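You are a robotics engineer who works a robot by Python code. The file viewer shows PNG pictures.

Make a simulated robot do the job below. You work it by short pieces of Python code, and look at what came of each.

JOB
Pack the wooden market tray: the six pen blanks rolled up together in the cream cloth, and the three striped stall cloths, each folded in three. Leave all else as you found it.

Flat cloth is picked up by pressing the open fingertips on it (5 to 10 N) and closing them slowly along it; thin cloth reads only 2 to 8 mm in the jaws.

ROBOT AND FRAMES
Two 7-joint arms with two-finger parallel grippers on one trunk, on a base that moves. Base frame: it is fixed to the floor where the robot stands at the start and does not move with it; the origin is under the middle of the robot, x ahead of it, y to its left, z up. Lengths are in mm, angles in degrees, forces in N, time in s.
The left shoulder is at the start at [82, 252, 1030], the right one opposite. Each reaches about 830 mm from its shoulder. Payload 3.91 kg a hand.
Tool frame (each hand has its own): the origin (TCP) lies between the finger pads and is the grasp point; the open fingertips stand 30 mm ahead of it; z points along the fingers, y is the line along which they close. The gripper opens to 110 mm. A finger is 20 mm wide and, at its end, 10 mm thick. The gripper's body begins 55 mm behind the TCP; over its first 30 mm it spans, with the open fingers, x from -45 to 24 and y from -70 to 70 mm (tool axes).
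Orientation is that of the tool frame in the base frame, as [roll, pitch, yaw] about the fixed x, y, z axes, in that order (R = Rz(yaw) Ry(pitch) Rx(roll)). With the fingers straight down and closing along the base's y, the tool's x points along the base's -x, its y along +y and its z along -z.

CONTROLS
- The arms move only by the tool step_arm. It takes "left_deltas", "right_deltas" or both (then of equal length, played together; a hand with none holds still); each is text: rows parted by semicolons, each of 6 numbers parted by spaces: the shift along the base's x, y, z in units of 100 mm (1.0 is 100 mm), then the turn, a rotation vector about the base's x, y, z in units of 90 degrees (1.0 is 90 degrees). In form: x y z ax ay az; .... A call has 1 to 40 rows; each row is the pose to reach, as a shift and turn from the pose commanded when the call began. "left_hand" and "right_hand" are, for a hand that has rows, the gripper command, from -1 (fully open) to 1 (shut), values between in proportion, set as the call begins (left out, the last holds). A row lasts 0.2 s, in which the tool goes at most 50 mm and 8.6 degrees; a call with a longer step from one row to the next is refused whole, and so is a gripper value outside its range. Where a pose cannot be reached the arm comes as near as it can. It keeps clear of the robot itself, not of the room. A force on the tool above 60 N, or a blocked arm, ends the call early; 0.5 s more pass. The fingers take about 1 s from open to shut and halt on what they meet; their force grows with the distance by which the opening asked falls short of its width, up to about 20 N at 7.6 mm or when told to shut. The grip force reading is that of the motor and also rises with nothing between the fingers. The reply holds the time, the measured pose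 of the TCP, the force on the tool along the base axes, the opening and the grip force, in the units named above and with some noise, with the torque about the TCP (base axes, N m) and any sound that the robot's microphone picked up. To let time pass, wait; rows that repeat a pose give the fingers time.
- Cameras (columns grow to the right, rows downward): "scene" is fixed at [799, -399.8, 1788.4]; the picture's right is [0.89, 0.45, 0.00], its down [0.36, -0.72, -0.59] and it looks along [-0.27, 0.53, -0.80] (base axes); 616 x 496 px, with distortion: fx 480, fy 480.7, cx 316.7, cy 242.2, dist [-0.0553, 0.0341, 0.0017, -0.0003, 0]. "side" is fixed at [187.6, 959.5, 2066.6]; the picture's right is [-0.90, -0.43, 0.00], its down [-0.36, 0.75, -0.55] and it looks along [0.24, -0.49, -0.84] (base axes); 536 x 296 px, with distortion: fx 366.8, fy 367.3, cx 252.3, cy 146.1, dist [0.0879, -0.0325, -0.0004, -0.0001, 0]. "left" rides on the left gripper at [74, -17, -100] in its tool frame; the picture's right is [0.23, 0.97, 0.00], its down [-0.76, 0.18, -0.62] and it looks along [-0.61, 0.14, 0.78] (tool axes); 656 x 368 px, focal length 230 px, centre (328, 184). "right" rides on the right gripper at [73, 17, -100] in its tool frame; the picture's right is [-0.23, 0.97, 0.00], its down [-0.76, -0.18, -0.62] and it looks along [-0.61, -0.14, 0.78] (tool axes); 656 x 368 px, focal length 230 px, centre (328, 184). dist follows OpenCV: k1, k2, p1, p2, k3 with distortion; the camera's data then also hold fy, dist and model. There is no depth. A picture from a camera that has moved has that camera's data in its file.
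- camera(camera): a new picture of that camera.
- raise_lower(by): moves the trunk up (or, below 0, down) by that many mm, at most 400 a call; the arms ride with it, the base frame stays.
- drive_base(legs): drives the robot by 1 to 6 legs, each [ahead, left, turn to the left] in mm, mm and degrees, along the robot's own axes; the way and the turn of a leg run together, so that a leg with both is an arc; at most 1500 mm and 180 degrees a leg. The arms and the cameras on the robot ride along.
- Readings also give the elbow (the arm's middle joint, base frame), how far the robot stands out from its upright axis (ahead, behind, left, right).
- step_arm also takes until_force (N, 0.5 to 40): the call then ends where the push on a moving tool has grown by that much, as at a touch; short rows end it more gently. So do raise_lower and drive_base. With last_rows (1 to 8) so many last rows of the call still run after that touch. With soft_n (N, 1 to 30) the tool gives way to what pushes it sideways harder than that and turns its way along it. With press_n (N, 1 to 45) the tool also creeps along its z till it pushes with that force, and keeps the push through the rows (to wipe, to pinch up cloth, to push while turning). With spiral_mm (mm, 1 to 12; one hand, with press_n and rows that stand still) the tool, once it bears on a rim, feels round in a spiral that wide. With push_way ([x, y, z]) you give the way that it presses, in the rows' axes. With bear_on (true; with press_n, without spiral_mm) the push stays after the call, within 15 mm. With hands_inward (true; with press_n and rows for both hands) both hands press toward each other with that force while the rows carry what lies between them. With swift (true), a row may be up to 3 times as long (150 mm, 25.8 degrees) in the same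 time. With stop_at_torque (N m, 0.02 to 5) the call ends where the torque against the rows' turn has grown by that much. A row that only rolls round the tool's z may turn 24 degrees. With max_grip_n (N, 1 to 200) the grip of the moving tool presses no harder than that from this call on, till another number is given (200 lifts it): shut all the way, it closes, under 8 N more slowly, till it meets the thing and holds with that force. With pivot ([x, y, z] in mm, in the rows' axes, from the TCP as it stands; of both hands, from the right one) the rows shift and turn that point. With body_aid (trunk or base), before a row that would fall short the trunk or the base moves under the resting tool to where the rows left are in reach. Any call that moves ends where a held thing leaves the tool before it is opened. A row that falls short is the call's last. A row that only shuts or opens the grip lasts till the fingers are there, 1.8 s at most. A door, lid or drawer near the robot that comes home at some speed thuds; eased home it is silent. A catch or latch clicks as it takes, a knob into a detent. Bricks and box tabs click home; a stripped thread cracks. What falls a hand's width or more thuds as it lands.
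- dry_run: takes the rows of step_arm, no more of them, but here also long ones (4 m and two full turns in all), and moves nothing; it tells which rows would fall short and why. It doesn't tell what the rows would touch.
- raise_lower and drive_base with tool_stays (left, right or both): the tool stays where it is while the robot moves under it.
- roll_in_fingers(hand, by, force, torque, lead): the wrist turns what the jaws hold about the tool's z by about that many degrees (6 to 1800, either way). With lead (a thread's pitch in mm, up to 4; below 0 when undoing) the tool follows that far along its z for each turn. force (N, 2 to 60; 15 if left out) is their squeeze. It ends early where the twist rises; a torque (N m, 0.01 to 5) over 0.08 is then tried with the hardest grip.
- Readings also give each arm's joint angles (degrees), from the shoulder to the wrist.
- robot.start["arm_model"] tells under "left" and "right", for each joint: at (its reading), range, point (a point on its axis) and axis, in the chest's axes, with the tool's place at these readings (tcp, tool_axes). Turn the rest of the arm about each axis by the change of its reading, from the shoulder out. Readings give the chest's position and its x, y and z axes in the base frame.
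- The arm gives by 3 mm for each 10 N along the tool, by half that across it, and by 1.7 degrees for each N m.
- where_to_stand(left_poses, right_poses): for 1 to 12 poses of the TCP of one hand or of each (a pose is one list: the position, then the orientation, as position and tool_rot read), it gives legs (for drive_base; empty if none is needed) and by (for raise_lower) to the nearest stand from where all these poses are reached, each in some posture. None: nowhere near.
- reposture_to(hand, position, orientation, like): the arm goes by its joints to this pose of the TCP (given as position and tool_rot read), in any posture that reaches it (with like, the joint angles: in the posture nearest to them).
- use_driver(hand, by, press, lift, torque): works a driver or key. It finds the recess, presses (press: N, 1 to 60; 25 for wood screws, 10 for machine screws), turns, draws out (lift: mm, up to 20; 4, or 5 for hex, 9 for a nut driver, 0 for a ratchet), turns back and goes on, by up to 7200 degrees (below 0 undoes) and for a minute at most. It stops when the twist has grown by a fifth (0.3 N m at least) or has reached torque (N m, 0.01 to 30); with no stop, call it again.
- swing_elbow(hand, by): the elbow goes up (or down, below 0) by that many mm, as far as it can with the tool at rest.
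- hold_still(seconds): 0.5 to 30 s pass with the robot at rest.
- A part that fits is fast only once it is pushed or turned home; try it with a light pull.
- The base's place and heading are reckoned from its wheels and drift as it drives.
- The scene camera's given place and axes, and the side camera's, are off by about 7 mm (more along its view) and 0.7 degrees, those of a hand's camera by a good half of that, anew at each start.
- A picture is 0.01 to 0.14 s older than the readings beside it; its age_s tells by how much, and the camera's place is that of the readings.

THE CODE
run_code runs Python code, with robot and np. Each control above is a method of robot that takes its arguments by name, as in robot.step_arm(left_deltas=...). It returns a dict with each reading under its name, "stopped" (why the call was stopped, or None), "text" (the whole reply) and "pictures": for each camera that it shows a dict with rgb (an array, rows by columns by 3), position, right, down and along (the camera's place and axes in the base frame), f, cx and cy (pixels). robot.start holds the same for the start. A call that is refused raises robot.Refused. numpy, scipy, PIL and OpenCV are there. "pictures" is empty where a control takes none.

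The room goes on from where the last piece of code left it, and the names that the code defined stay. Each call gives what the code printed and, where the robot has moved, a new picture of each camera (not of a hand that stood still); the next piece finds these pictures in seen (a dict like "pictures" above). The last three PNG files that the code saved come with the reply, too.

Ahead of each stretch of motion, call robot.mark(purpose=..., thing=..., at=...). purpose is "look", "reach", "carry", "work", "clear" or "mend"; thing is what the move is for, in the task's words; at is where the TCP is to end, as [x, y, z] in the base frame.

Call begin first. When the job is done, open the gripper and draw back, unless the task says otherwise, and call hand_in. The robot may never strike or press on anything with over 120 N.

Request:
begin()

```text
The code runs in /workdir/runs/start0.
time_s: 0.0
left_position: [303.2, 462.4, 970.3]
left_tool_rot: [-180.0, 0.4, -179.7]
left_wrist_force: [0.0, 0.0, 0.0]
left_wrist_torque: [0.0, 0.0, 0.0]
left_finger_gap: 110.0
left_grasp_force: 0.1
left_joint angles: [69.2, 124.2, -27.7, 128.9, 118.8, -81.7, 19.0]
left_elbow: [3.1, 534.9, 1187.9]
right_position: [446.7, -347.3, 1015.3]
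right_tool_rot: [-179.8, 0.0, -179.6]
right_wrist_force: [0.0, 0.0, 0.0]
right_wrist_torque: [0.0, 0.0, 0.0]
right_finger_gap: 110.0
right_grasp_force: 0.0
right_joint angles: [11.9, 126.4, 34.4, 110.2, 123.6, -85.1, 36.2]
right_elbow: [185.3, -510.1, 1216.0]
trunk travel left (down, up): [-290.0, 224.0]
robot x, y, heading: [0.6, -2.4, 0.1]
stands out: [500.0, 320.0, 610.0, 590.0]
chest position: [65.7, -0.1, 1040.7]
chest axes: [[0.8278, 0.0, -0.561], [0.0, 1.0, 0.0], [0.561, 0.0, 0.8278]]
at 0 s; pictures: scene, right, left, side
```

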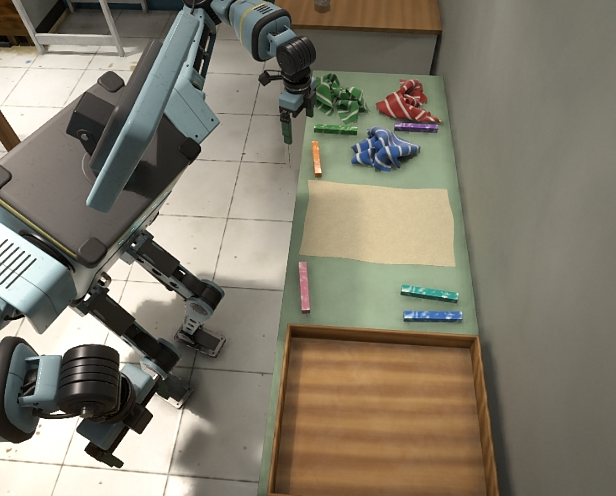

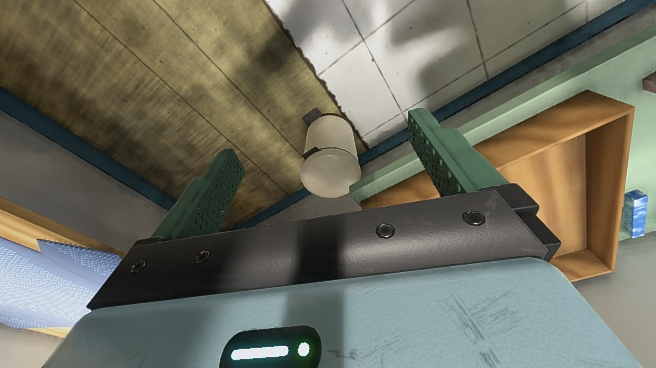

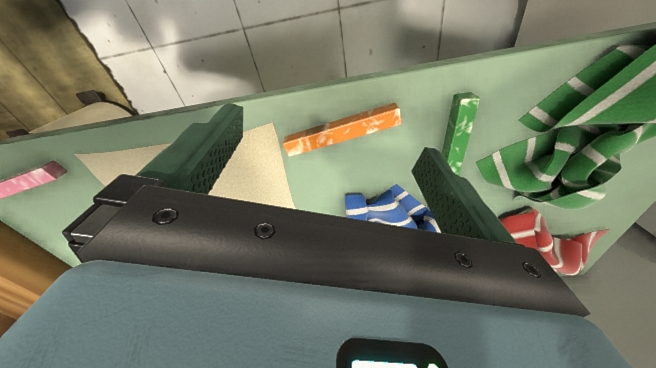

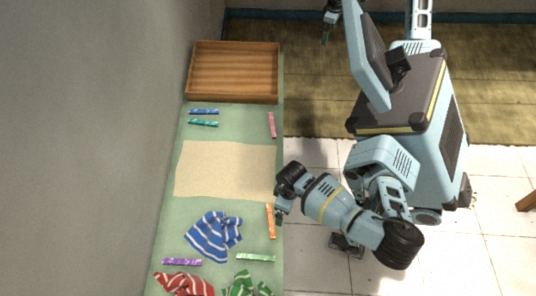

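```python
import numpy as np, cv2
from PIL import Image
S=robot.start
print(S.keys())
for k,p in S['pictures'].items():
    print(k,{a:(b if a!='rgb' else b.shape) for a,b in p.items()})
print(S['arm_model'])
def up(rgb,box=None,s=3,name='a.png'):
    im=Image.fromarray(rgb)
    if box: im=im.crop(box)
    im=im.resize((int(im.width*s),int(im.height*s)),Image.BICUBIC); im.save(name)
up(S['pictures']['scene']['rgb'],(250,50,520,290),4,'a.png')
up(S['pictures']['scene']['rgb'],(250,240,520,496),4,'b.png')
up(S['pictures']['side']['rgb'],(130,20,330,296),4,'c.png')
```

```text
dict_keys(['stopped', 'text', 'time_s', 'left_position', 'left_tool_rot', 'left_wrist_force', 'left_wrist_torque', 'left_finger_gap', 'left_grasp_force', 'left_joint angles', 'left_elbow', 'right_position', 'right_tool_rot', 'right_wrist_force', 'right_wrist_torque', 'right_finger_gap', 'right_grasp_force', 'right_joint angles', 'right_elbow', 'trunk travel left (down, up)', 'robot x, y, heading', 'stands out', 'chest position', 'chest axes', 'pictures', 'arm_model'])
scene {'position': array([ 799. , -399.8, 1788.4]), 'right': array([0.8913, 0.4534, 0.    ]), 'down': array([ 0.3648, -0.7171, -0.5939]), 'along': array([-0.2693,  0.5294, -0.8045]), 'f': 480.0, 'cx': 316.7, 'cy': 242.2, 'fy': 480.7, 'dist': array([-0.0553,  0.0341,  0.0017, -0.0003,  0.    ]), 'model': 'radial', 'age_s': 0.103, 'rgb': (496, 616, 3)}
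right {'position': array([ 372.8, -329.5, 1115.6]), 'right': array([ 0.2224,  0.975 , -0.0038]), 'down': array([ 0.7627, -0.1716,  0.6236]), 'along': array([ 0.6074, -0.1416, -0.7817]), 'f': 230.4, 'cx': 328.0, 'cy': 184.0, 'age_s': 0.026, 'rgb': (368, 656, 3)}
left {'position': array([ 228.9,  443.3, 1069.9]), 'right': array([-0.2314,  0.9729, -0.0019]), 'down': array([0.7561, 0.181 , 0.6289]), 'along': array([ 0.6122,  0.1441, -0.7774]), 'f': 230.4, 'cx': 328.0, 'cy': 184.0, 'age_s': 0.039, 'rgb': (368, 656, 3)}
side {'position': array([ 187.6,  959.5, 2066.6]), 'right': array([-0.9025, -0.4306,  0.    ]), 'down': array([-0.3601,  0.7548, -0.5483]), 'along': array([ 0.2361, -0.4949, -0.8363]), 'f': 366.8, 'cx': 252.3, 'cy': 146.1, 'fy': 367.3, 'dist': array([ 0.0879, -0.0325, -0.0004, -0.0001,  0.    ]), 'model': 'radial', 'age_s': 0.096, 'rgb': (296, 536, 3)}
{'left': {'at': [69.2, 124.19, -27.72, 128.92, 118.79, -81.66, 18.99], 'range': [[-66.0, 170.0], [-23.0, 147.0], [-147.0, 147.0], [2.0, 144.0], [-164.0, 164.0], [-115.0, 115.0], [-172.0, 172.0]], 'point': [[20.0, 182.0, 0.0], [20.0, 252.0, 0.0], [-32.4, 334.6, 19.9], [-134.6, 535.1, 87.1], [-50.2, 528.3, 145.3], [128.3, 462.2, 231.4], [159.5, 462.2, 186.1]], 'axis': [[0.0, -1.0, 0.0], [0.3551, 0.0, 0.9348], [0.5253, -0.8272, -0.1995], [0.5193, 0.4974, -0.6949], [-0.8545, 0.3163, -0.4121], [-0.2631, -0.9475, -0.1817], [-0.5672, -0.0005, 0.8236]], 'slides': [False, False, False, False, False, False, False], 'tcp': [236.1, 462.3, 74.9], 'tool_axes': [[-0.8236, -0.0059, -0.5672], [-0.0052, 1.0, -0.003], [0.5672, 0.0005, -0.8236]]}, 'right': {'at': [11.91, 126.42, 34.43, 110.25, 123.63, -85.12, 36.21], 'range': [[-66.0, 170.0], [-23.0, 147.0], [-147.0, 147.0], [2.0, 144.0], [-164.0, 164.0], [-115.0, 115.0], [-172.0, 172.0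]], 'point': [[20.0, -182.0, 0.0], [20.0, -252.0, 0.0], [7.8, -332.3, 58.0], [0.6, -509.7, 211.8], [74.5, -470.5, 271.5], [223.1, -346.6, 350.2], [253.9, -346.8, 304.6]], 'axis': [[0.0, -1.0, 0.0], [-0.9785, 0.0, -0.2065], [-0.1226, -0.8046, 0.581], [-0.6903, 0.4897, 0.5326], [0.7115, 0.5934, 0.3764], [0.492, -0.8031, 0.3362], [0.5605, -0.0034, -0.8282]], 'slides': [False, False, False, False, False, False, False], 'tcp': [329.6, -347.2, 192.8], 'tool_axes': [[-0.8282, -0.0063, -0.5604], [-0.0033, 1.0, -0.0063], [0.5605, -0.0034, -0.8282]]}}
at 0 s; pictures: a.png, b.png, c.png
```

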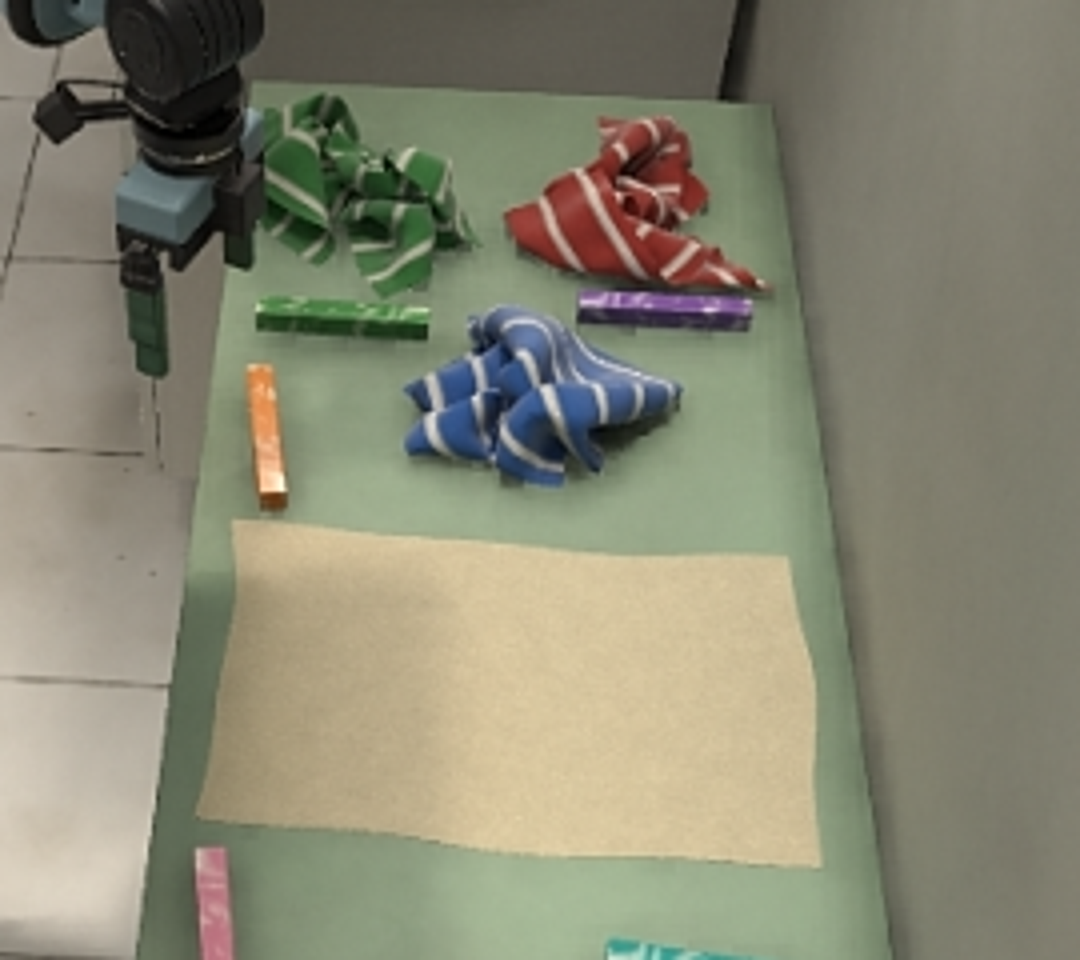

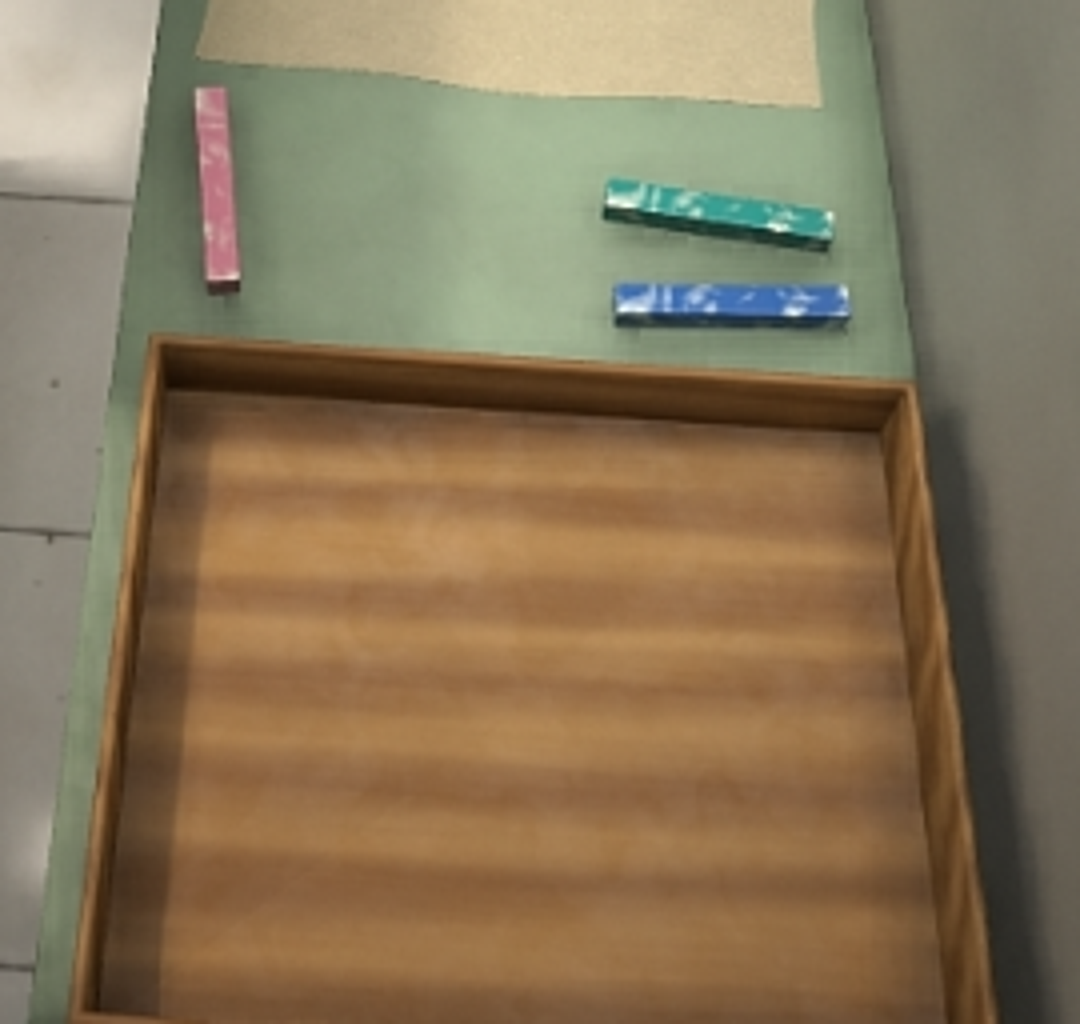

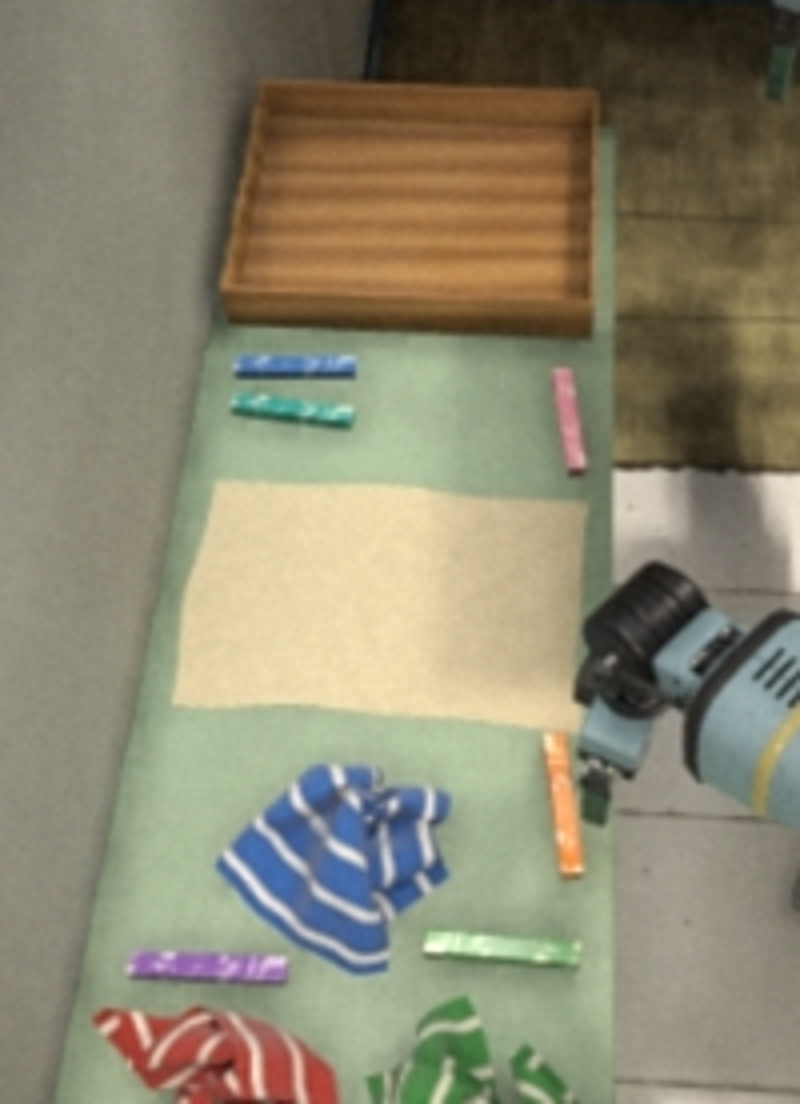

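```python
def K(p): return np.array([[p['f'],0,p['cx']],[0,p.get('fy',p['f']),p['cy']],[0,0,1.]])
def Rc(p): return np.array([p['right'],p['down'],p['along']],float)
def dist(p): return np.array(p.get('dist',np.zeros(5)),float)
def ray(p,uv):
    n=cv2.undistortPoints(np.array(uv,float).reshape(1,1,2),K(p),dist(p)).ravel()
    d=Rc(p).T@np.array([n[0],n[1],1]); return np.array(p['position'],float),d/np.linalg.norm(d)
def onz(p,uv,z):
    o,d=ray(p,uv); return o+d*(z-o[2])/d[2]
def proj(p,X):
    X=np.array(X,float).reshape(-1,3); Y=(X-p['position'])@Rc(p).T
    uv,_=cv2.projectPoints(Y,np.zeros(3),np.zeros(3),K(p),dist(p)); return uv.reshape(-1,2)
def tri(*obs):
    A=np.zeros((3,3));b=np.zeros(3);rs=[]
    for p,uv in obs:
        o,d=ray(p,uv);M=np.eye(3)-np.outer(d,d);A+=M;b+=M@o;rs.append((o,M))
    X=np.linalg.solve(A,b); return X,[np.linalg.norm(M@(X-o)) for o,M in rs]
P0=S['pictures'];sc=P0['scene'];sd=P0['side']
A=lambda x,y:(250+x/4-.5+0.125,50+y/4-.5+.125)
B=lambda x,y:(250+x/4-.5+.125,240+y/4-.5+.125)
C=lambda x,y:(130+x/4-.5+.125,20+y/4-.5+.125)
pts={'cl near R':(A(197,818),C(587,503)),'cl far R':(A(822,866),C(216,481)),'cl far L':(A(789,557),C(174,705)),
'tray nearL top':(B(152,336),C(596,300)),'tray farL top':(B(916,383),C(222,287)),'tray nearR top':(B(73,1015),C(599,91)),
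'pink L':(B(211,89),C(577,468)),'pink R':(B(224,280),C(561,370)),'orange L':(A(260,366),C(571,872)),'orange R':(A(274,496),C(554,735))}
for k,(a,b) in pts.items():
    X,e=tri((sc,a),(sd,b));print(k,X.round(1),np.round(e,1))
```

```text
cl near R [452.8 180.9 825.9] [1.6 1.6]
cl far R [805.3 319.5 826.9] [2.1 2.1]
cl far L [709.2 551.3 828.8] [3. 3.]
tray nearL top [535.3 -21.2 884.8] [2.9 2.9]
tray farL top [900.1 132.9 885. ] [1.9 1.9]
tray nearR top [ 659.8 -317.   884.3] [3.4 3.4]
pink L [476.  155.7 840.8] [1.9 1.9]
pink R [542.4  46.4 839.8] [1.8 1.8]
orange L [311.3 543.4 844.2] [1. 1.]
orange R [377.3 433.6 840.5] [2. 2.]
at 0 s; pictures: none, as the robot has not moved
```

```python
ZT=824
for nm,p,uvs in [('near edge sc',sc,[A(252,83),A(195,520),A(138,958),B(28,1020)]),('far edge',sc,[A(773,103),A(890,958),B(914,380)]),('near sd',sd,[C(616,128),C(612,1100)])]:
    q=np.array([onz(p,u,ZT) for u in uvs]);print(nm,q.round(0)); d=q[0]-q[-1];print(np.degrees(np.arctan2(d[1],d[0])))
TH=np.radians(25.0)
U=np.array([np.cos(TH),np.sin(TH),0]);V=np.array([-np.sin(TH),np.cos(TH),0]);Z=np.array([0,0,1.])
def W(u,v,z): return U*u+V*v+Z*z
def T(X): X=np.array(X,float); return np.array([X@U,X@V,X[2]])
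def top(p,u0,u1,v0,v1,z=ZT,s=1.0,grid=50,name=None):
    # picture: up = +u, left = +v
    us=np.arange(u1,u0,-1/s);vs=np.arange(v1,v0,-1/s)
    uu,vv=np.meshgrid(us,vs,indexing='ij')
    X=uu[...,None]*U+vv[...,None]*V+Z*z
    Y=(X.reshape(-1,3)-p['position'])@Rc(p).T
    x=Y[:,0]/Y[:,2];y=Y[:,1]/Y[:,2];k=dist(p);r2=x*x+y*y;f=1+k[0]*r2+k[1]*r2*r2+k[4]*r2**3
    xd=x*f+2*k[2]*x*y+k[3]*(r2+2*x*x);yd=y*f+k[2]*(r2+2*y*y)+2*k[3]*x*y
    mx=(xd*p['f']+p['cx']);my=(yd*p.get('fy',p['f'])+p['cy']);mx[Y[:,2]<1]=-99
    im=cv2.remap(p['rgb'],mx.reshape(uu.shape).astype(np.float32),my.reshape(uu.shape).astype(np.float32),cv2.INTER_CUBIC)
    if grid:
        ov=im.copy()
        for u in range(int(np.ceil(u0/grid))*grid,int(u1),grid):
            r=int(round((u1-u)*s));cv2.line(ov,(0,r),(im.shape[1],r),(255,255,255),1)
        for v in range(int(np.ceil(v0/grid))*grid,int(v1),grid):
            c=int(round((v1-v)*s));cv2.line(ov,(c,0),(c,im.shape[0]),(255,255,255),1)
        im=cv2.addWeighted(im,.75,ov,.25,0)
        for u in range(int(np.ceil(u0/grid))*grid,int(u1),grid):
            cv2.putText(im,str(u),(2,int((u1-u)*s)-2),0,.4,(255,255,0),1)
        for v in range(int(np.ceil(v0/grid))*grid,int(v1),grid):
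            cv2.putText(im,str(v),(int((v1-v)*s)+2,12),0,.4,(255,255,0),1)
    if name: Image.fromarray(im).save(name)
    return im
top(sc,400,950,-650,800,s=1.1,name='a.png');top(sd,400,950,-650,800,s=1.1,name='b.png');top(P0['left'],400,950,-650,800,s=1.1,name='c.png')
```

```text
near edge sc [[ 132.  881.  824.]
 [ 334.  403.  824.]
 [ 470.   79.  824.]
 [ 637. -321.  824.]]
112.78086440248522
far edge [[ 539. 1059.  824.]
 [ 862.  279.  824.]
 [ 907.  171.  824.]]
112.50370180939291
near sd [[ 637. -333.  824.]
 [ 210.  690.  824.]]
-67.35766765780863
at 0 s; pictures: a.png, b.png, c.png
```

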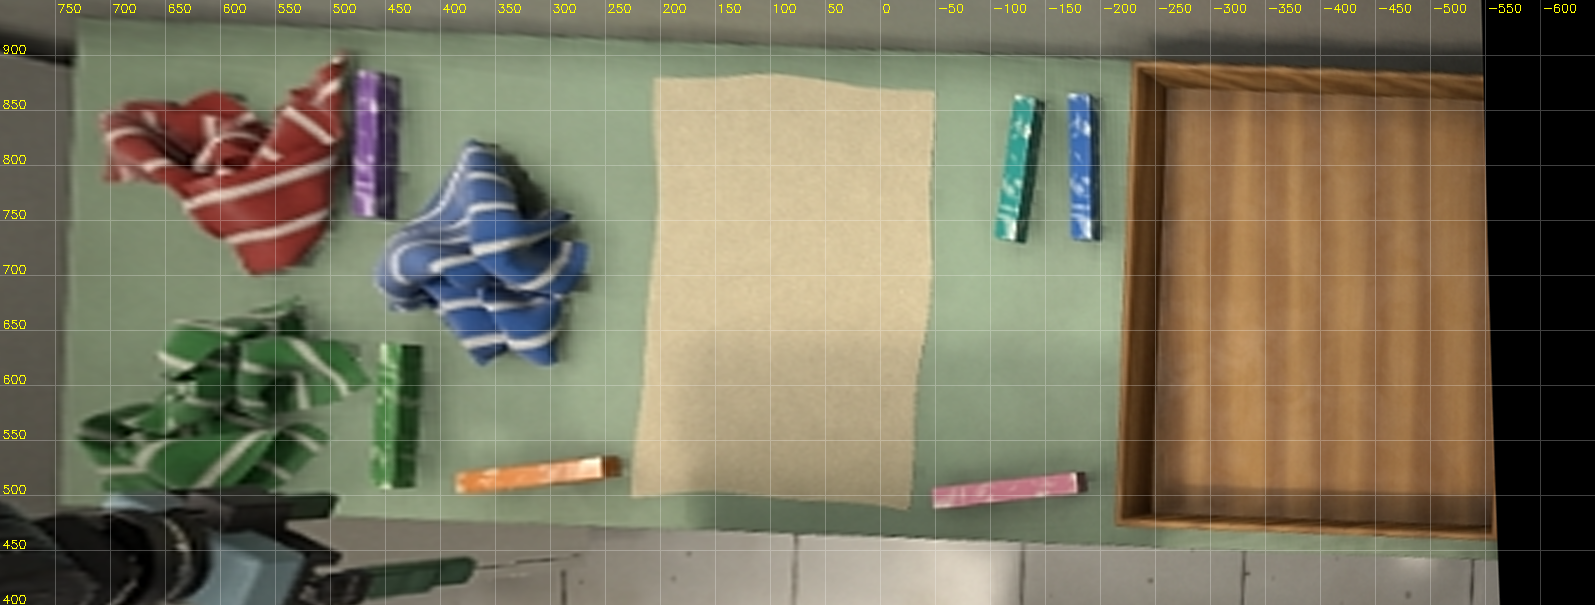

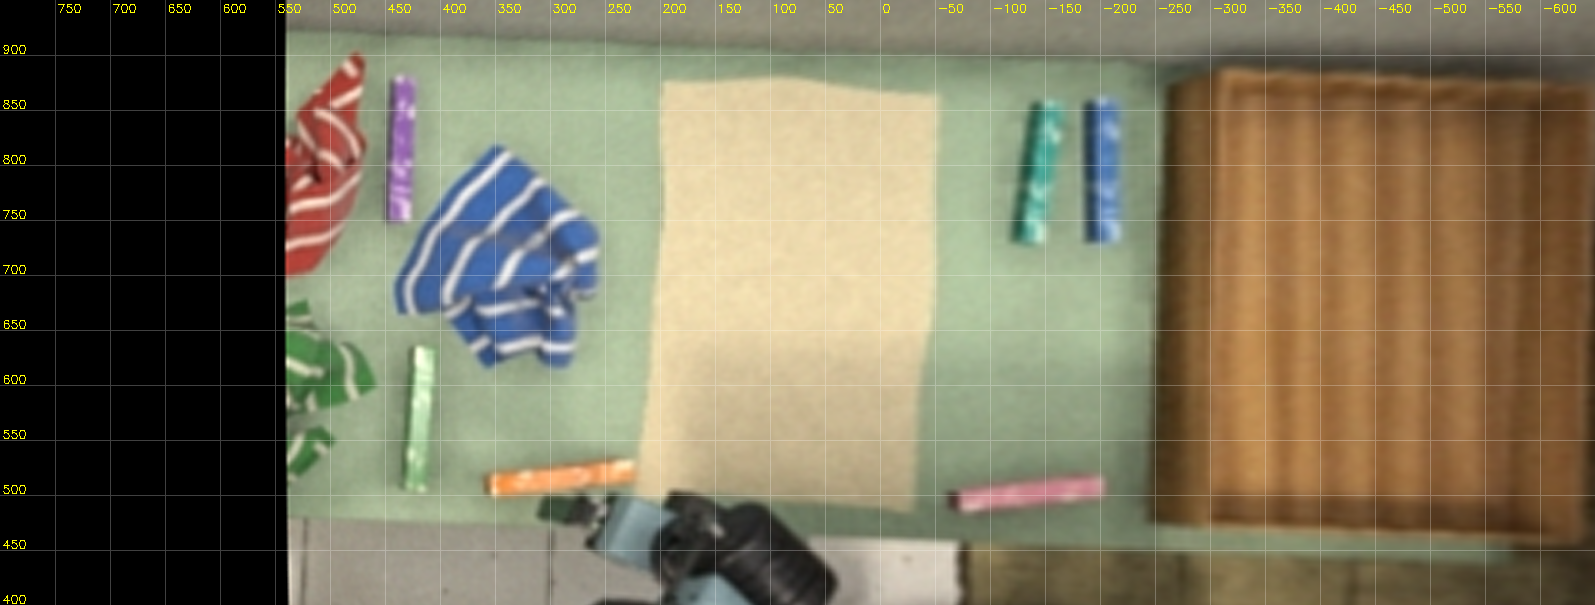

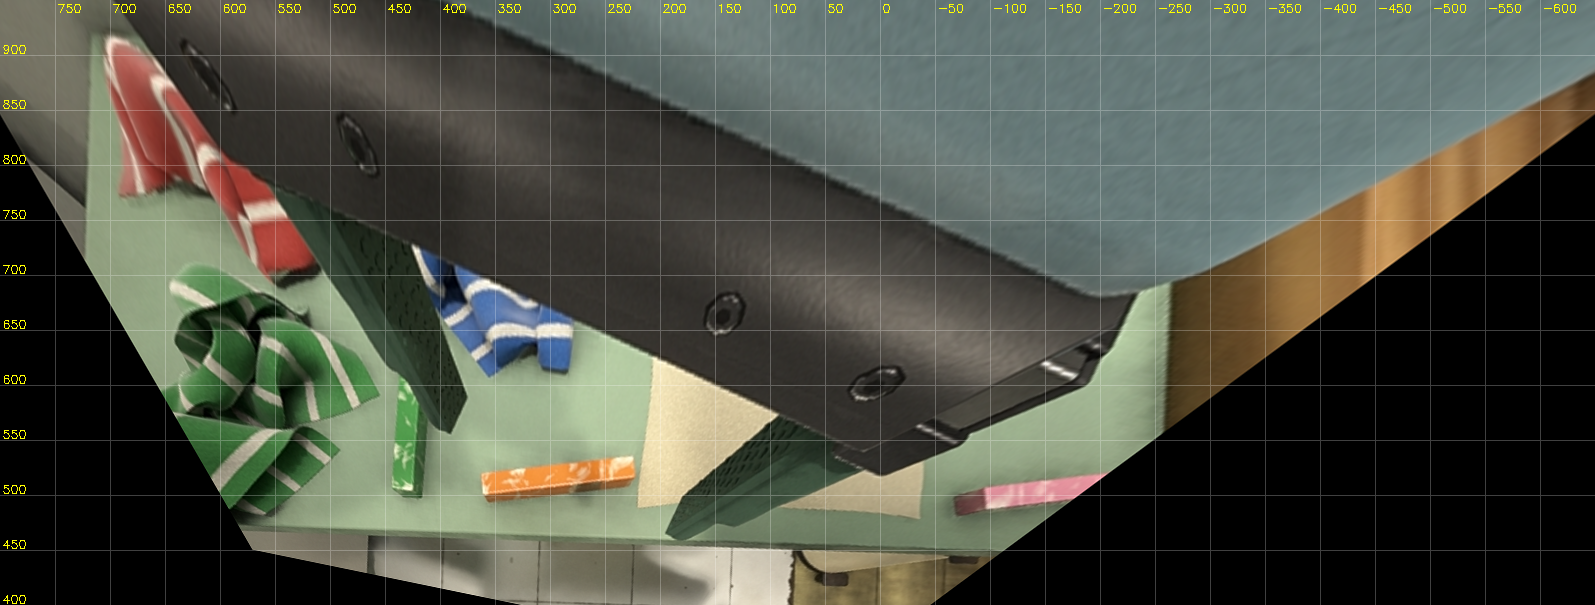

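```python
TH=np.radians(22.7)
U=np.array([np.cos(TH),np.sin(TH),0]);V=np.array([-np.sin(TH),np.cos(TH),0])
for k,(a,b) in pts.items():
    X,e=tri((sc,a),(sd,b));print(k,T(X).round(1))
top(sc,420,930,-600,800,s=1.1,name='a.png')
up(sc['rgb'],(0,0,330,496),2.5,'b.png');up(sd['rgb'],(260,0,536,296),3.5,'c.png')
from scipy.spatial.transform import Rotation as Rot
def Rdown(yaw=0,tilt=0,roll=0):
    # yaw about z rel. table axes; tilt>0: fingers point toward the hand's forward (away from camera side); roll about forward axis
    R0=np.array([[-1,0,0],[0,1,0],[0,0,-1.]])
    return Rot.from_euler('z',np.degrees(TH)+yaw,degrees=True).as_matrix()@Rot.from_euler('y',-tilt,degrees=True).as_matrix()@Rot.from_euler('x',roll,degrees=True).as_matrix()@R0
def rpy(R): return Rot.from_matrix(R).as_euler('xyz',degrees=True)
def pose6(u,v,z,R): return [float(x) for x in list(W(u,v,z))+list(rpy(R))]
print(robot.where_to_stand(left_poses=[pose6(800,480,860,Rdown(0)),pose6(500,310,860,Rdown(-90)),pose6(850,220,855,Rdown(0,20)),pose6(500,220,855,Rdown(0))],
 right_poses=[pose6(800,-160,860,Rdown(0)),pose6(500,-100,860,Rdown(90)),pose6(850,20,855,Rdown(0,20)),pose6(500,20,855,Rdown(0))]))
```

```text
cl near R [487.6  -7.9 825.9]
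cl far R [866.2 -16.  826.9]
cl far L [867.  234.9 828.8]
tray nearL top [ 485.6 -226.1  884.8]
tray farL top [ 881.6 -224.7  885. ]
tray nearR top [ 486.3 -547.   884.3]
pink L [499.2 -40.  840.8]
pink R [ 518.3 -166.5  839.8]
orange L [496.9 381.2 844.2]
orange R [515.3 254.4 840.5]
{'stopped': None, 'text': 'legs: [[225.0, 300.0, 0.0], [0.0, 0.0, 15.0]]\nby: 200.0', 'legs': [[225.0, 300.0, 0.0], [0.0, 0.0, 15.0]], 'by': 200.0, 'pictures': {}}
at 0 s; pictures: scene, side, a.png, b.png, c.png
```

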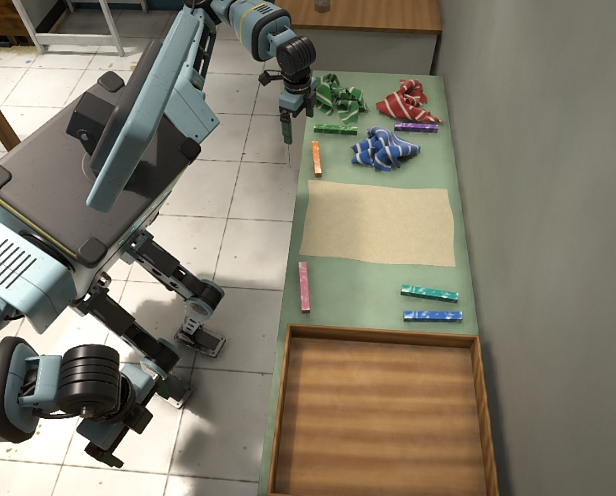

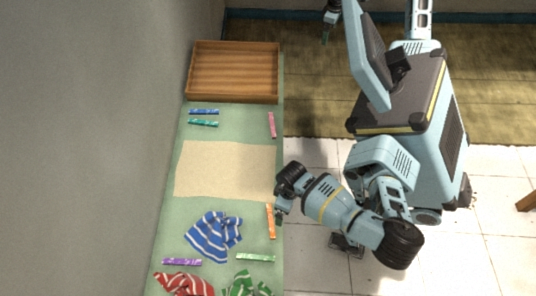

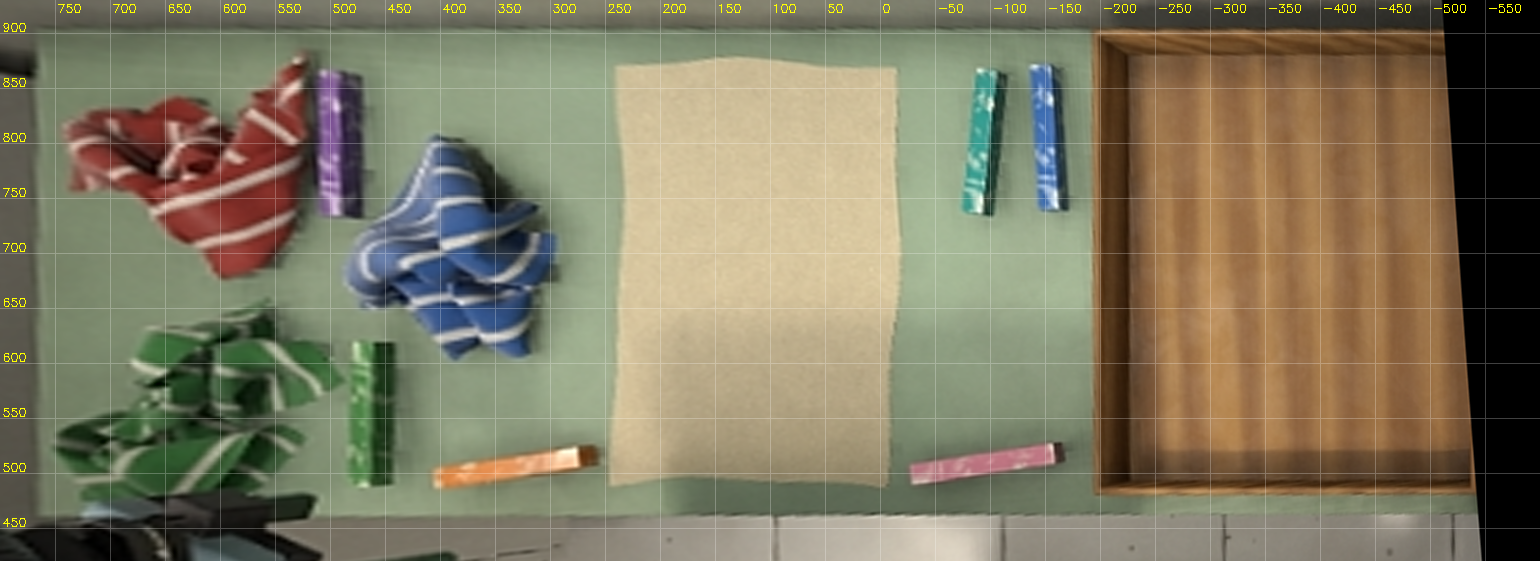

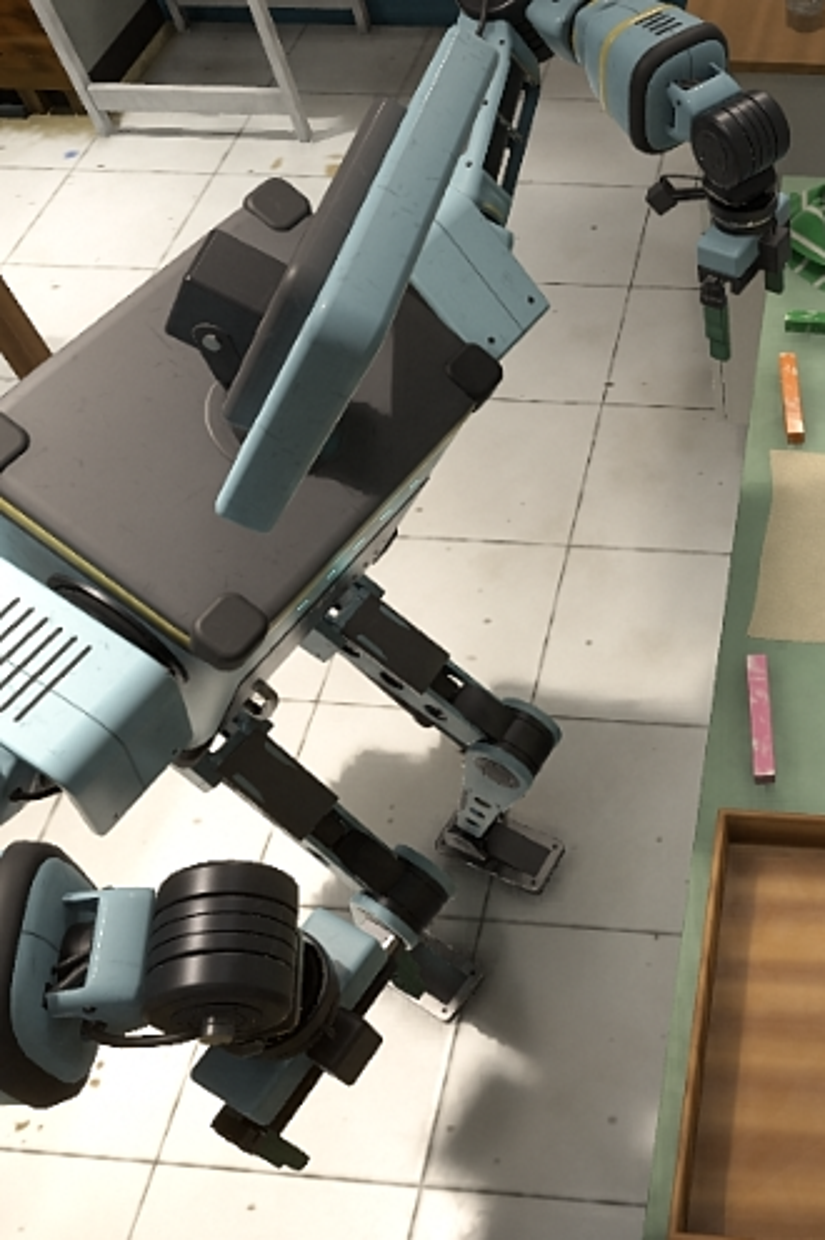

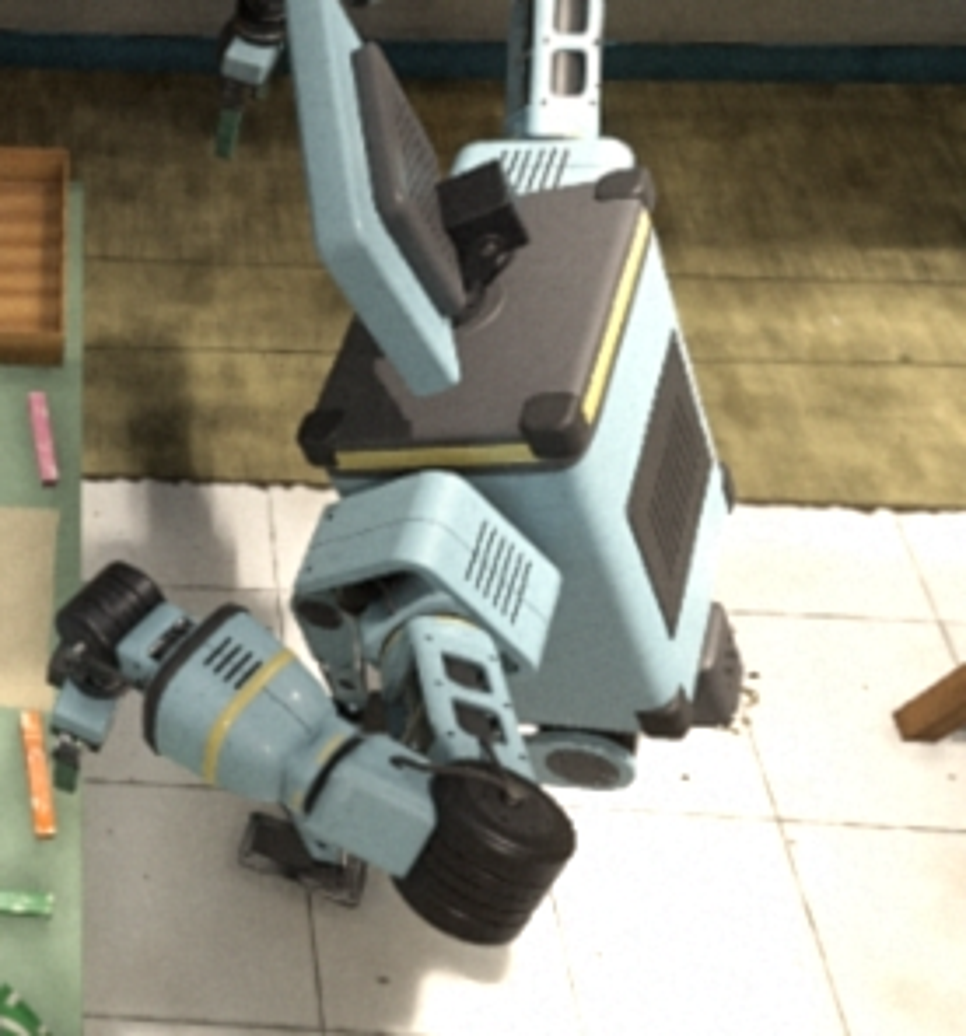

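```python
from scipy.optimize import least_squares
AM=S['arm_model']
def fk(h,q):
    m=AM[h];R=np.eye(3);t=np.zeros(3);P=[]
    for i in range(7):
        a=np.array(m['axis'][i]);a=a/np.linalg.norm(a);p=np.array(m['point'][i])
        P.append(R@p+t)
        Ri=Rot.from_rotvec(a*np.radians(q[i]-m['at'][i])).as_matrix()
        t=R@(p-Ri@p)+t;R=R@Ri
    return R@np.array(m['tcp'])+t,R@np.array(m['tool_axes']).T,np.array(P)
cp=np.array(S['chest position']);ca=np.array(S['chest axes']).T
for h in('left','right'):
    p,R,P=fk(h,S[h+'_joint angles']);print(ca@p+cp,rpy(ca@R),ca@P[3]+cp)
def ik(h,pos,R,cp,ca,q0=None):
    rg=np.array(AM[h]['range']);q0=np.array(q0 if q0 is not None else AM[h]['at'],float)
    pl=ca.T@(pos-cp);Rl=ca.T@R
    def f(q):
        p,Rr,_=fk(h,q);return np.r_[(p-pl),Rot.from_matrix(Rr@Rl.T).as_rotvec()*300,(q-rg.mean(1))/np.ptp(rg,axis=1)*1.0]
    r=least_squares(f,np.clip(q0,rg[:,0]+3,rg[:,1]-3),bounds=(rg[:,0]+2,rg[:,1]-2),max_nfev=60)
    return r.x,np.linalg.norm(r.fun[:6])
def chest(bu,bv,dz,pitch,x):
    Rz=Rot.from_euler('z',TH).as_matrix()
    return W(bu+x,bv,1040.7+dz),Rz@Rot.from_euler('y',pitch,degrees=True).as_matrix()
tests=[('left',(800,485,855),(-90,0)),('left',(800,485,855),(0,0)),('left',(550,455,855),(0,0)),('left',(505,318,855),(-90,0)),('left',(505,318,855),(90,0)),('left',(745,115,880),(-90,0)),('left',(745,115,880),(90,0)),('left',(850,215,855),(0,20)),('left',(505,215,855),(0,0)),('left',(505,215,855),(0,-30)),('left',(650,215,1150),(0,30)),('right',(800,-150,855),(0,0)),('right',(508,-103,855),(90,0)),('right',(745,115,880),(90,0))]
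for cfg in [(200,115,0,34,66),(215,115,120,22,45),(260,115,200,8,15)]:
    c=chest(*cfg);print(cfg)
    for h,p,o in tests:
        q,e=ik(h,W(*p),Rdown(*o),*c);print(' ',h,p,o,q.round(0),round(e,1))
```

```text
[303.1158756  462.30081108 970.41976489] [ 179.95726016    0.41468608 -179.63429086] [   3.11239316  534.96416638 1188.36147178]
[ 446.97048169 -347.63189062 1015.30795631] [-1.79819507e+02 -1.53097331e-02 -1.79692858e+02] [ 185.01922693 -509.88140189 1215.57722265]
(200, 115, 0, 34, 66)
  left (800, 485, 855) (-90, 0) [-27. 137.  44.  79. 116. -71. -66.] 0.0
  left (800, 485, 855) (0, 0) [-26. 138.  42.  79. 118. -69.  23.] 0.0
  left (550, 455, 855) (0, 0) [ 15. 113.  14. 139. 100. -69.  54.] 0.0
  left (505, 318, 855) (-90, 0) [-47. 127.  85. 142.  98. -88.  -2.] 32.0
  left (505, 318, 855) (90, 0) [ -7. 142.  40. 142. 109. -54. 170.] 32.0
  left (745, 115, 880) (-90, 0) [-51. 145.  90. 108.  93. -79. -17.] 122.3
  left (745, 115, 880) (90, 0) [-51. 145.  90. 108.  93. -79. 163.] 122.4
  left (850, 215, 855) (0, 20) [-56. 145.  90.  97.  72. -74.  63.] 63.3
  left (505, 215, 855) (0, 0) [-52. 145.  90. 142.  94. -87. 107.] 14.3
  left (505, 215, 855) (0, -30) [-58. 145.  90. 126. 118. -89.  91.] 9.3
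  left (650, 215, 1150) (0, 30) [-10. 145.  90. 112. 106. -91.  78.] 22.4
  right (800, -150, 855) (0, 0) [-31. 145.  52.  83. 114. -71.  38.] 0.0
  right (508, -103, 855) (90, 0) [-64. 123. 103. 142.  95. -98.  -4.] 31.8
  right (745, 115, 880) (90, 0) [-51. 145.  90. 108.  93. -79. -17.] 122.3
(215, 115, 120, 22, 45)
  left (800, 485, 855) (-90, 0) [ 78.  42. -50.  75.  62. -97. -68.] 0.0
  left (800, 485, 855) (0, 0) [  75.   40.  -44.   75.   58. -100.   20.] 0.0
  left (550, 455, 855) (0, 0) [ 36.  71. -29. 134.  67. -93.  51.] 0.0
  left (505, 318, 855) (-90, 0) [  49.   45.  -49.  142.   56. -113.  -16.] 9.1
  left (505, 318, 855) (90, 0) [-64. 122.  61. 141.  74. -70. 170.] 40.5
  left (745, 115, 880) (-90, 0) [-64. 145.  74. 108.  88. -64. -17.] 134.4
  left (745, 115, 880) (90, 0) [-64. 145.  74. 108.  88. -64. 163.] 134.4
  left (850, 215, 855) (0, 20) [-64. 145.  68.  97.  70. -54.  70.] 87.9
  left (505, 215, 855) (0, 0) [  73.   31.  -77.  137.   60. -107.   97.] 0.0
  left (505, 215, 855) (0, -30) [ 80.  32. -80. 118.  93. -99.  87.] 0.0
  left (650, 215, 1150) (0, 30) [-38. 145.  90. 125.  90. -89.  90.] 9.5
  right (800, -150, 855) (0, 0) [-61. 145.  59.  79. 101. -65.  40.] 0.0
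  right (508, -103, 855) (90, 0) [-62. 127.  56. 142.  69. -70.   2.] 8.8
  right (745, 115, 880) (90, 0) [-64. 145.  74. 108.  88. -64. -17.] 134.3
(260, 115, 200, 8, 15)
  left (800, 485, 855) (-90, 0) [ 57.  42. -54.  72.  61. -86. -69.] 0.0
  left (800, 485, 855) (0, 0) [ 54.  40. -48.  72.  57. -89.  20.] 0.0
  left (550, 455, 855) (0, 0) [ 28.  73. -53. 129.  57. -77.  53.] 0.0
  left (505, 318, 855) (-90, 0) [ 43.  53. -76. 137.  45. -91. -11.] 0.0
  left (505, 318, 855) (90, 0) [  24.   48.  -55.  137.   40. -101.  159.] 0.0
  left (745, 115, 880) (-90, 0) [ 65.   6. -71.  76.  55. -94. -28.] 0.0
  left (745, 115, 880) (90, 0) [-64. 145.  51. 115.  90. -45. 166.] 185.0
  left (850, 215, 855) (0, 20) [ 54.  12. -52.  72.  28. -82.  43.] 0.0
  left (505, 215, 855) (0, 0) [  42.   32.  -76.  130.   42. -104.   87.] 0.0
  left (505, 215, 855) (0, -30) [ 57.  31. -84. 113.  82. -94.  81.] 0.0
  left (650, 215, 1150) (0, 30) [-64. 145.  88. 134.  77. -90.  99.] 8.8
  right (800, -150, 855) (0, 0) [-64. 145.  33.  93. 107. -39.  44.] 66.2
  right (508, -103, 855) (90, 0) [-64. 145.  23. 139.  50. -42.  23.] 26.9
  right (745, 115, 880) (90, 0) [-64. 145.  51. 115.  90. -44. -14.] 184.9
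at 0 s; pictures: none, as the robot has not moved
```

```python
LAST=dict(S)
def upd(r):
    global LAST
    LAST.update({k:v for k,v in r.items() if k not in('pictures',)});return r
def Rof(h,r=None): return Rot.from_euler('xyz',(r or LAST)[h+'_tool_rot'],degrees=True).as_matrix()
def st(r=None):
    r=r or LAST
    print('t',r['time_s'],'stopped',r.get('stopped'))
    for h in('left','right'):
        print(' ',h,T(r[h+'_position']).round(1),'rot',np.round(r[h+'_tool_rot'],1),'F',T(r[h+'_wrist_force']).round(1),'gap',r[h+'_finger_gap'],'gf',r[h+'_grasp_force'],'q',np.round(r[h+'_joint angles']).astype(int),'elb',T(r[h+'_elbow']).round(0))
def stb(r=None):
    r=r or LAST
    b=r['robot x, y, heading'];print('base',T([b[0],b[1],0]).round(1),b[2],'chest',T(r['chest position']).round(0),r['chest axes'][2],'out',r['stands out'],r['trunk travel left (down, up)'])
robot.mark(purpose='reach',thing='pen blanks',at=[303,462,970])
r=upd(robot.raise_lower(by=190,tool_stays='both'));st();stb()
```

```text
t 3.5 stopped None
  left [458.2 310.  969.4] rot [ 179.9    0.2 -179.5] F [0.  0.1 0.1] gap 110.0 gf 0.1 q [ 44  98 -46 125  86 -72  31] elb [ 260.  525. 1258.]
  right [ 278.  -492.7 1014.7] rot [-179.5    0.  -179.4] F [0.  0.  0.2] gap 110.0 gf 0.1 q [-32 133  26 108 112 -56  38] elb [  20. -534. 1368.]
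base [-0.4 -2.4  0. ] 0.1 chest [  11.   -5. 1231.] [0.2633, 0.0, 0.9647] out [500.0, 280.0, 650.0, 570.0] [-480.0, 34.0]
at 4 s; pictures: scene, side
```

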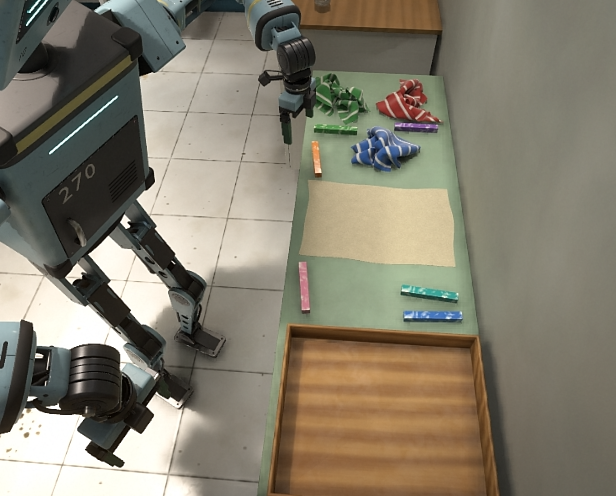

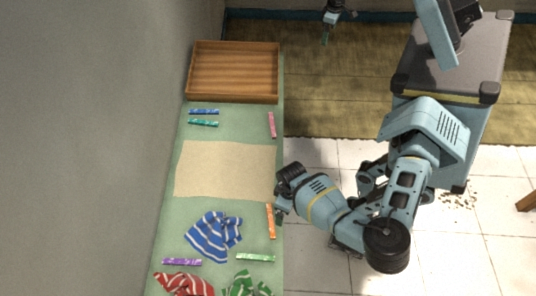

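```python
def leg_to(u,v,head=22.7):
    b=LAST['robot x, y, heading'];d=W(u,v,0)[:2]-np.array(b[:2]);th=np.radians(head-b[2]);a=np.radians(b[2])+th/2
    Rm=np.array([[np.cos(a),np.sin(a)],[-np.sin(a),np.cos(a)]]);k=np.sinc(th/2/np.pi)
    x=Rm@d/k;return [float(x[0]),float(x[1]),float(np.degrees(th))]
lg=leg_to(265,115);print(lg)
robot.mark(purpose='reach',thing='pen blanks',at=list(W(568,577,970)))
r=upd(robot.drive_base(legs=[lg]));st();stb();print(r['text'][-300:])
```

```text
[238.76011139217368, 168.2563061149898, 22.599999999999998]
t 6.0 stopped None
  left [568.  576.9 969.9] rot [ 179.9    0.3 -156.9] F [0.1 0.3 0.2] gap 110.0 gf 0.1 q [ 44  98 -46 125  86 -71  31] elb [ 301.  699. 1259.]
  right [ 710.1 -232.8 1015.3] rot [-179.5    0.  -156.8] F [ 0.3 -0.4 -0.1] gap 110.0 gf 0.0 q [-32 133  26 108 112 -56  38] elb [ 487. -370. 1368.]
base [262.6 118.5   0. ] 22.5 chest [ 276.  115. 1231.] [0.2433, 0.1017, 0.9646] out [500.0, 280.0, 650.0, 570.0] [-480.0, 35.0]
8]
right_elbow: [592.1, -153.9, 1368.1]
trunk travel left (down, up): [-480.0, 35.0]
robot x, y, heading: [196.5, 210.6, 22.5]
stands out: [500.0, 280.0, 650.0, 570.0]
chest position: [209.9, 212.7, 1231.3]
chest axes: [[0.8906, 0.3706, -0.2637], [-0.3843, 0.9232, -0.0004], [0.2433, 0.1017, 0.9646]]
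at 6 s; pictures: scene, right, left, side
```

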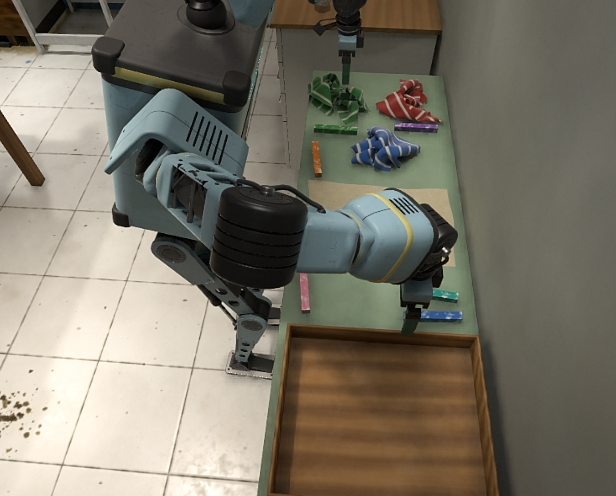

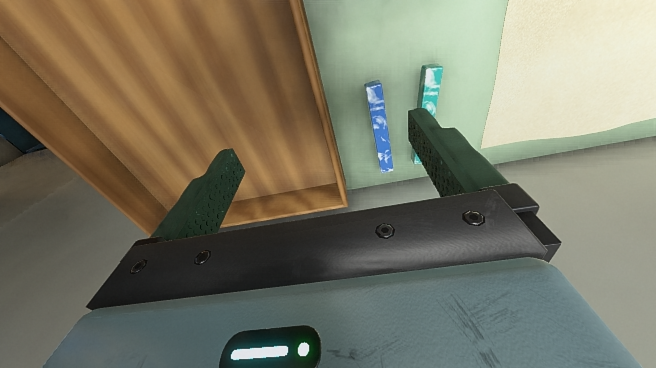

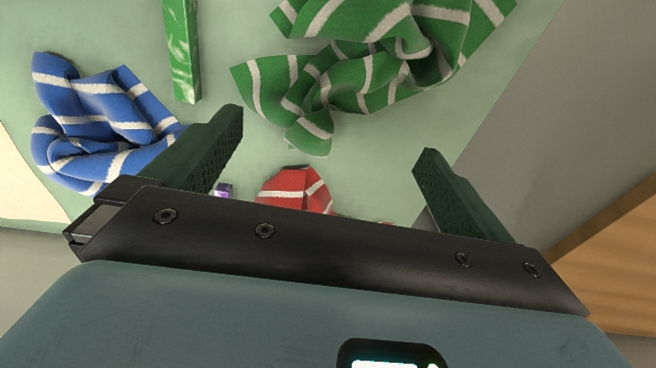

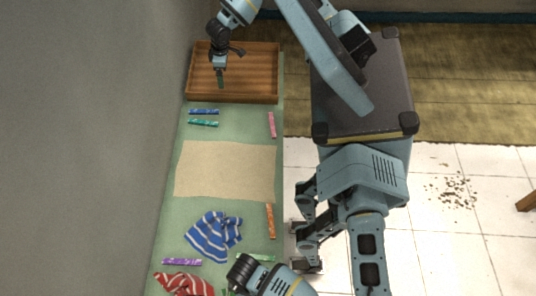

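```python
P1=dict(seen)
a=top(P1['right'],680,910,-260,60,z=843,s=2.5,grid=20);b=top(sc,680,910,-260,60,z=843,s=2.5,grid=20)
Image.fromarray(np.hstack([a,b])).save('a.png')
a=top(P1['left'],440,900,250,780,z=843,s=1.6,grid=20);b=top(P1['scene'],440,900,250,780,z=843,s=1.6,grid=20)
Image.fromarray(np.hstack([a,b])).save('b.png')
up(P1['right']['rgb'],(320,40,520,220),5,'c.png')
```

```text
at 6 s; pictures: a.png, b.png, c.png
```

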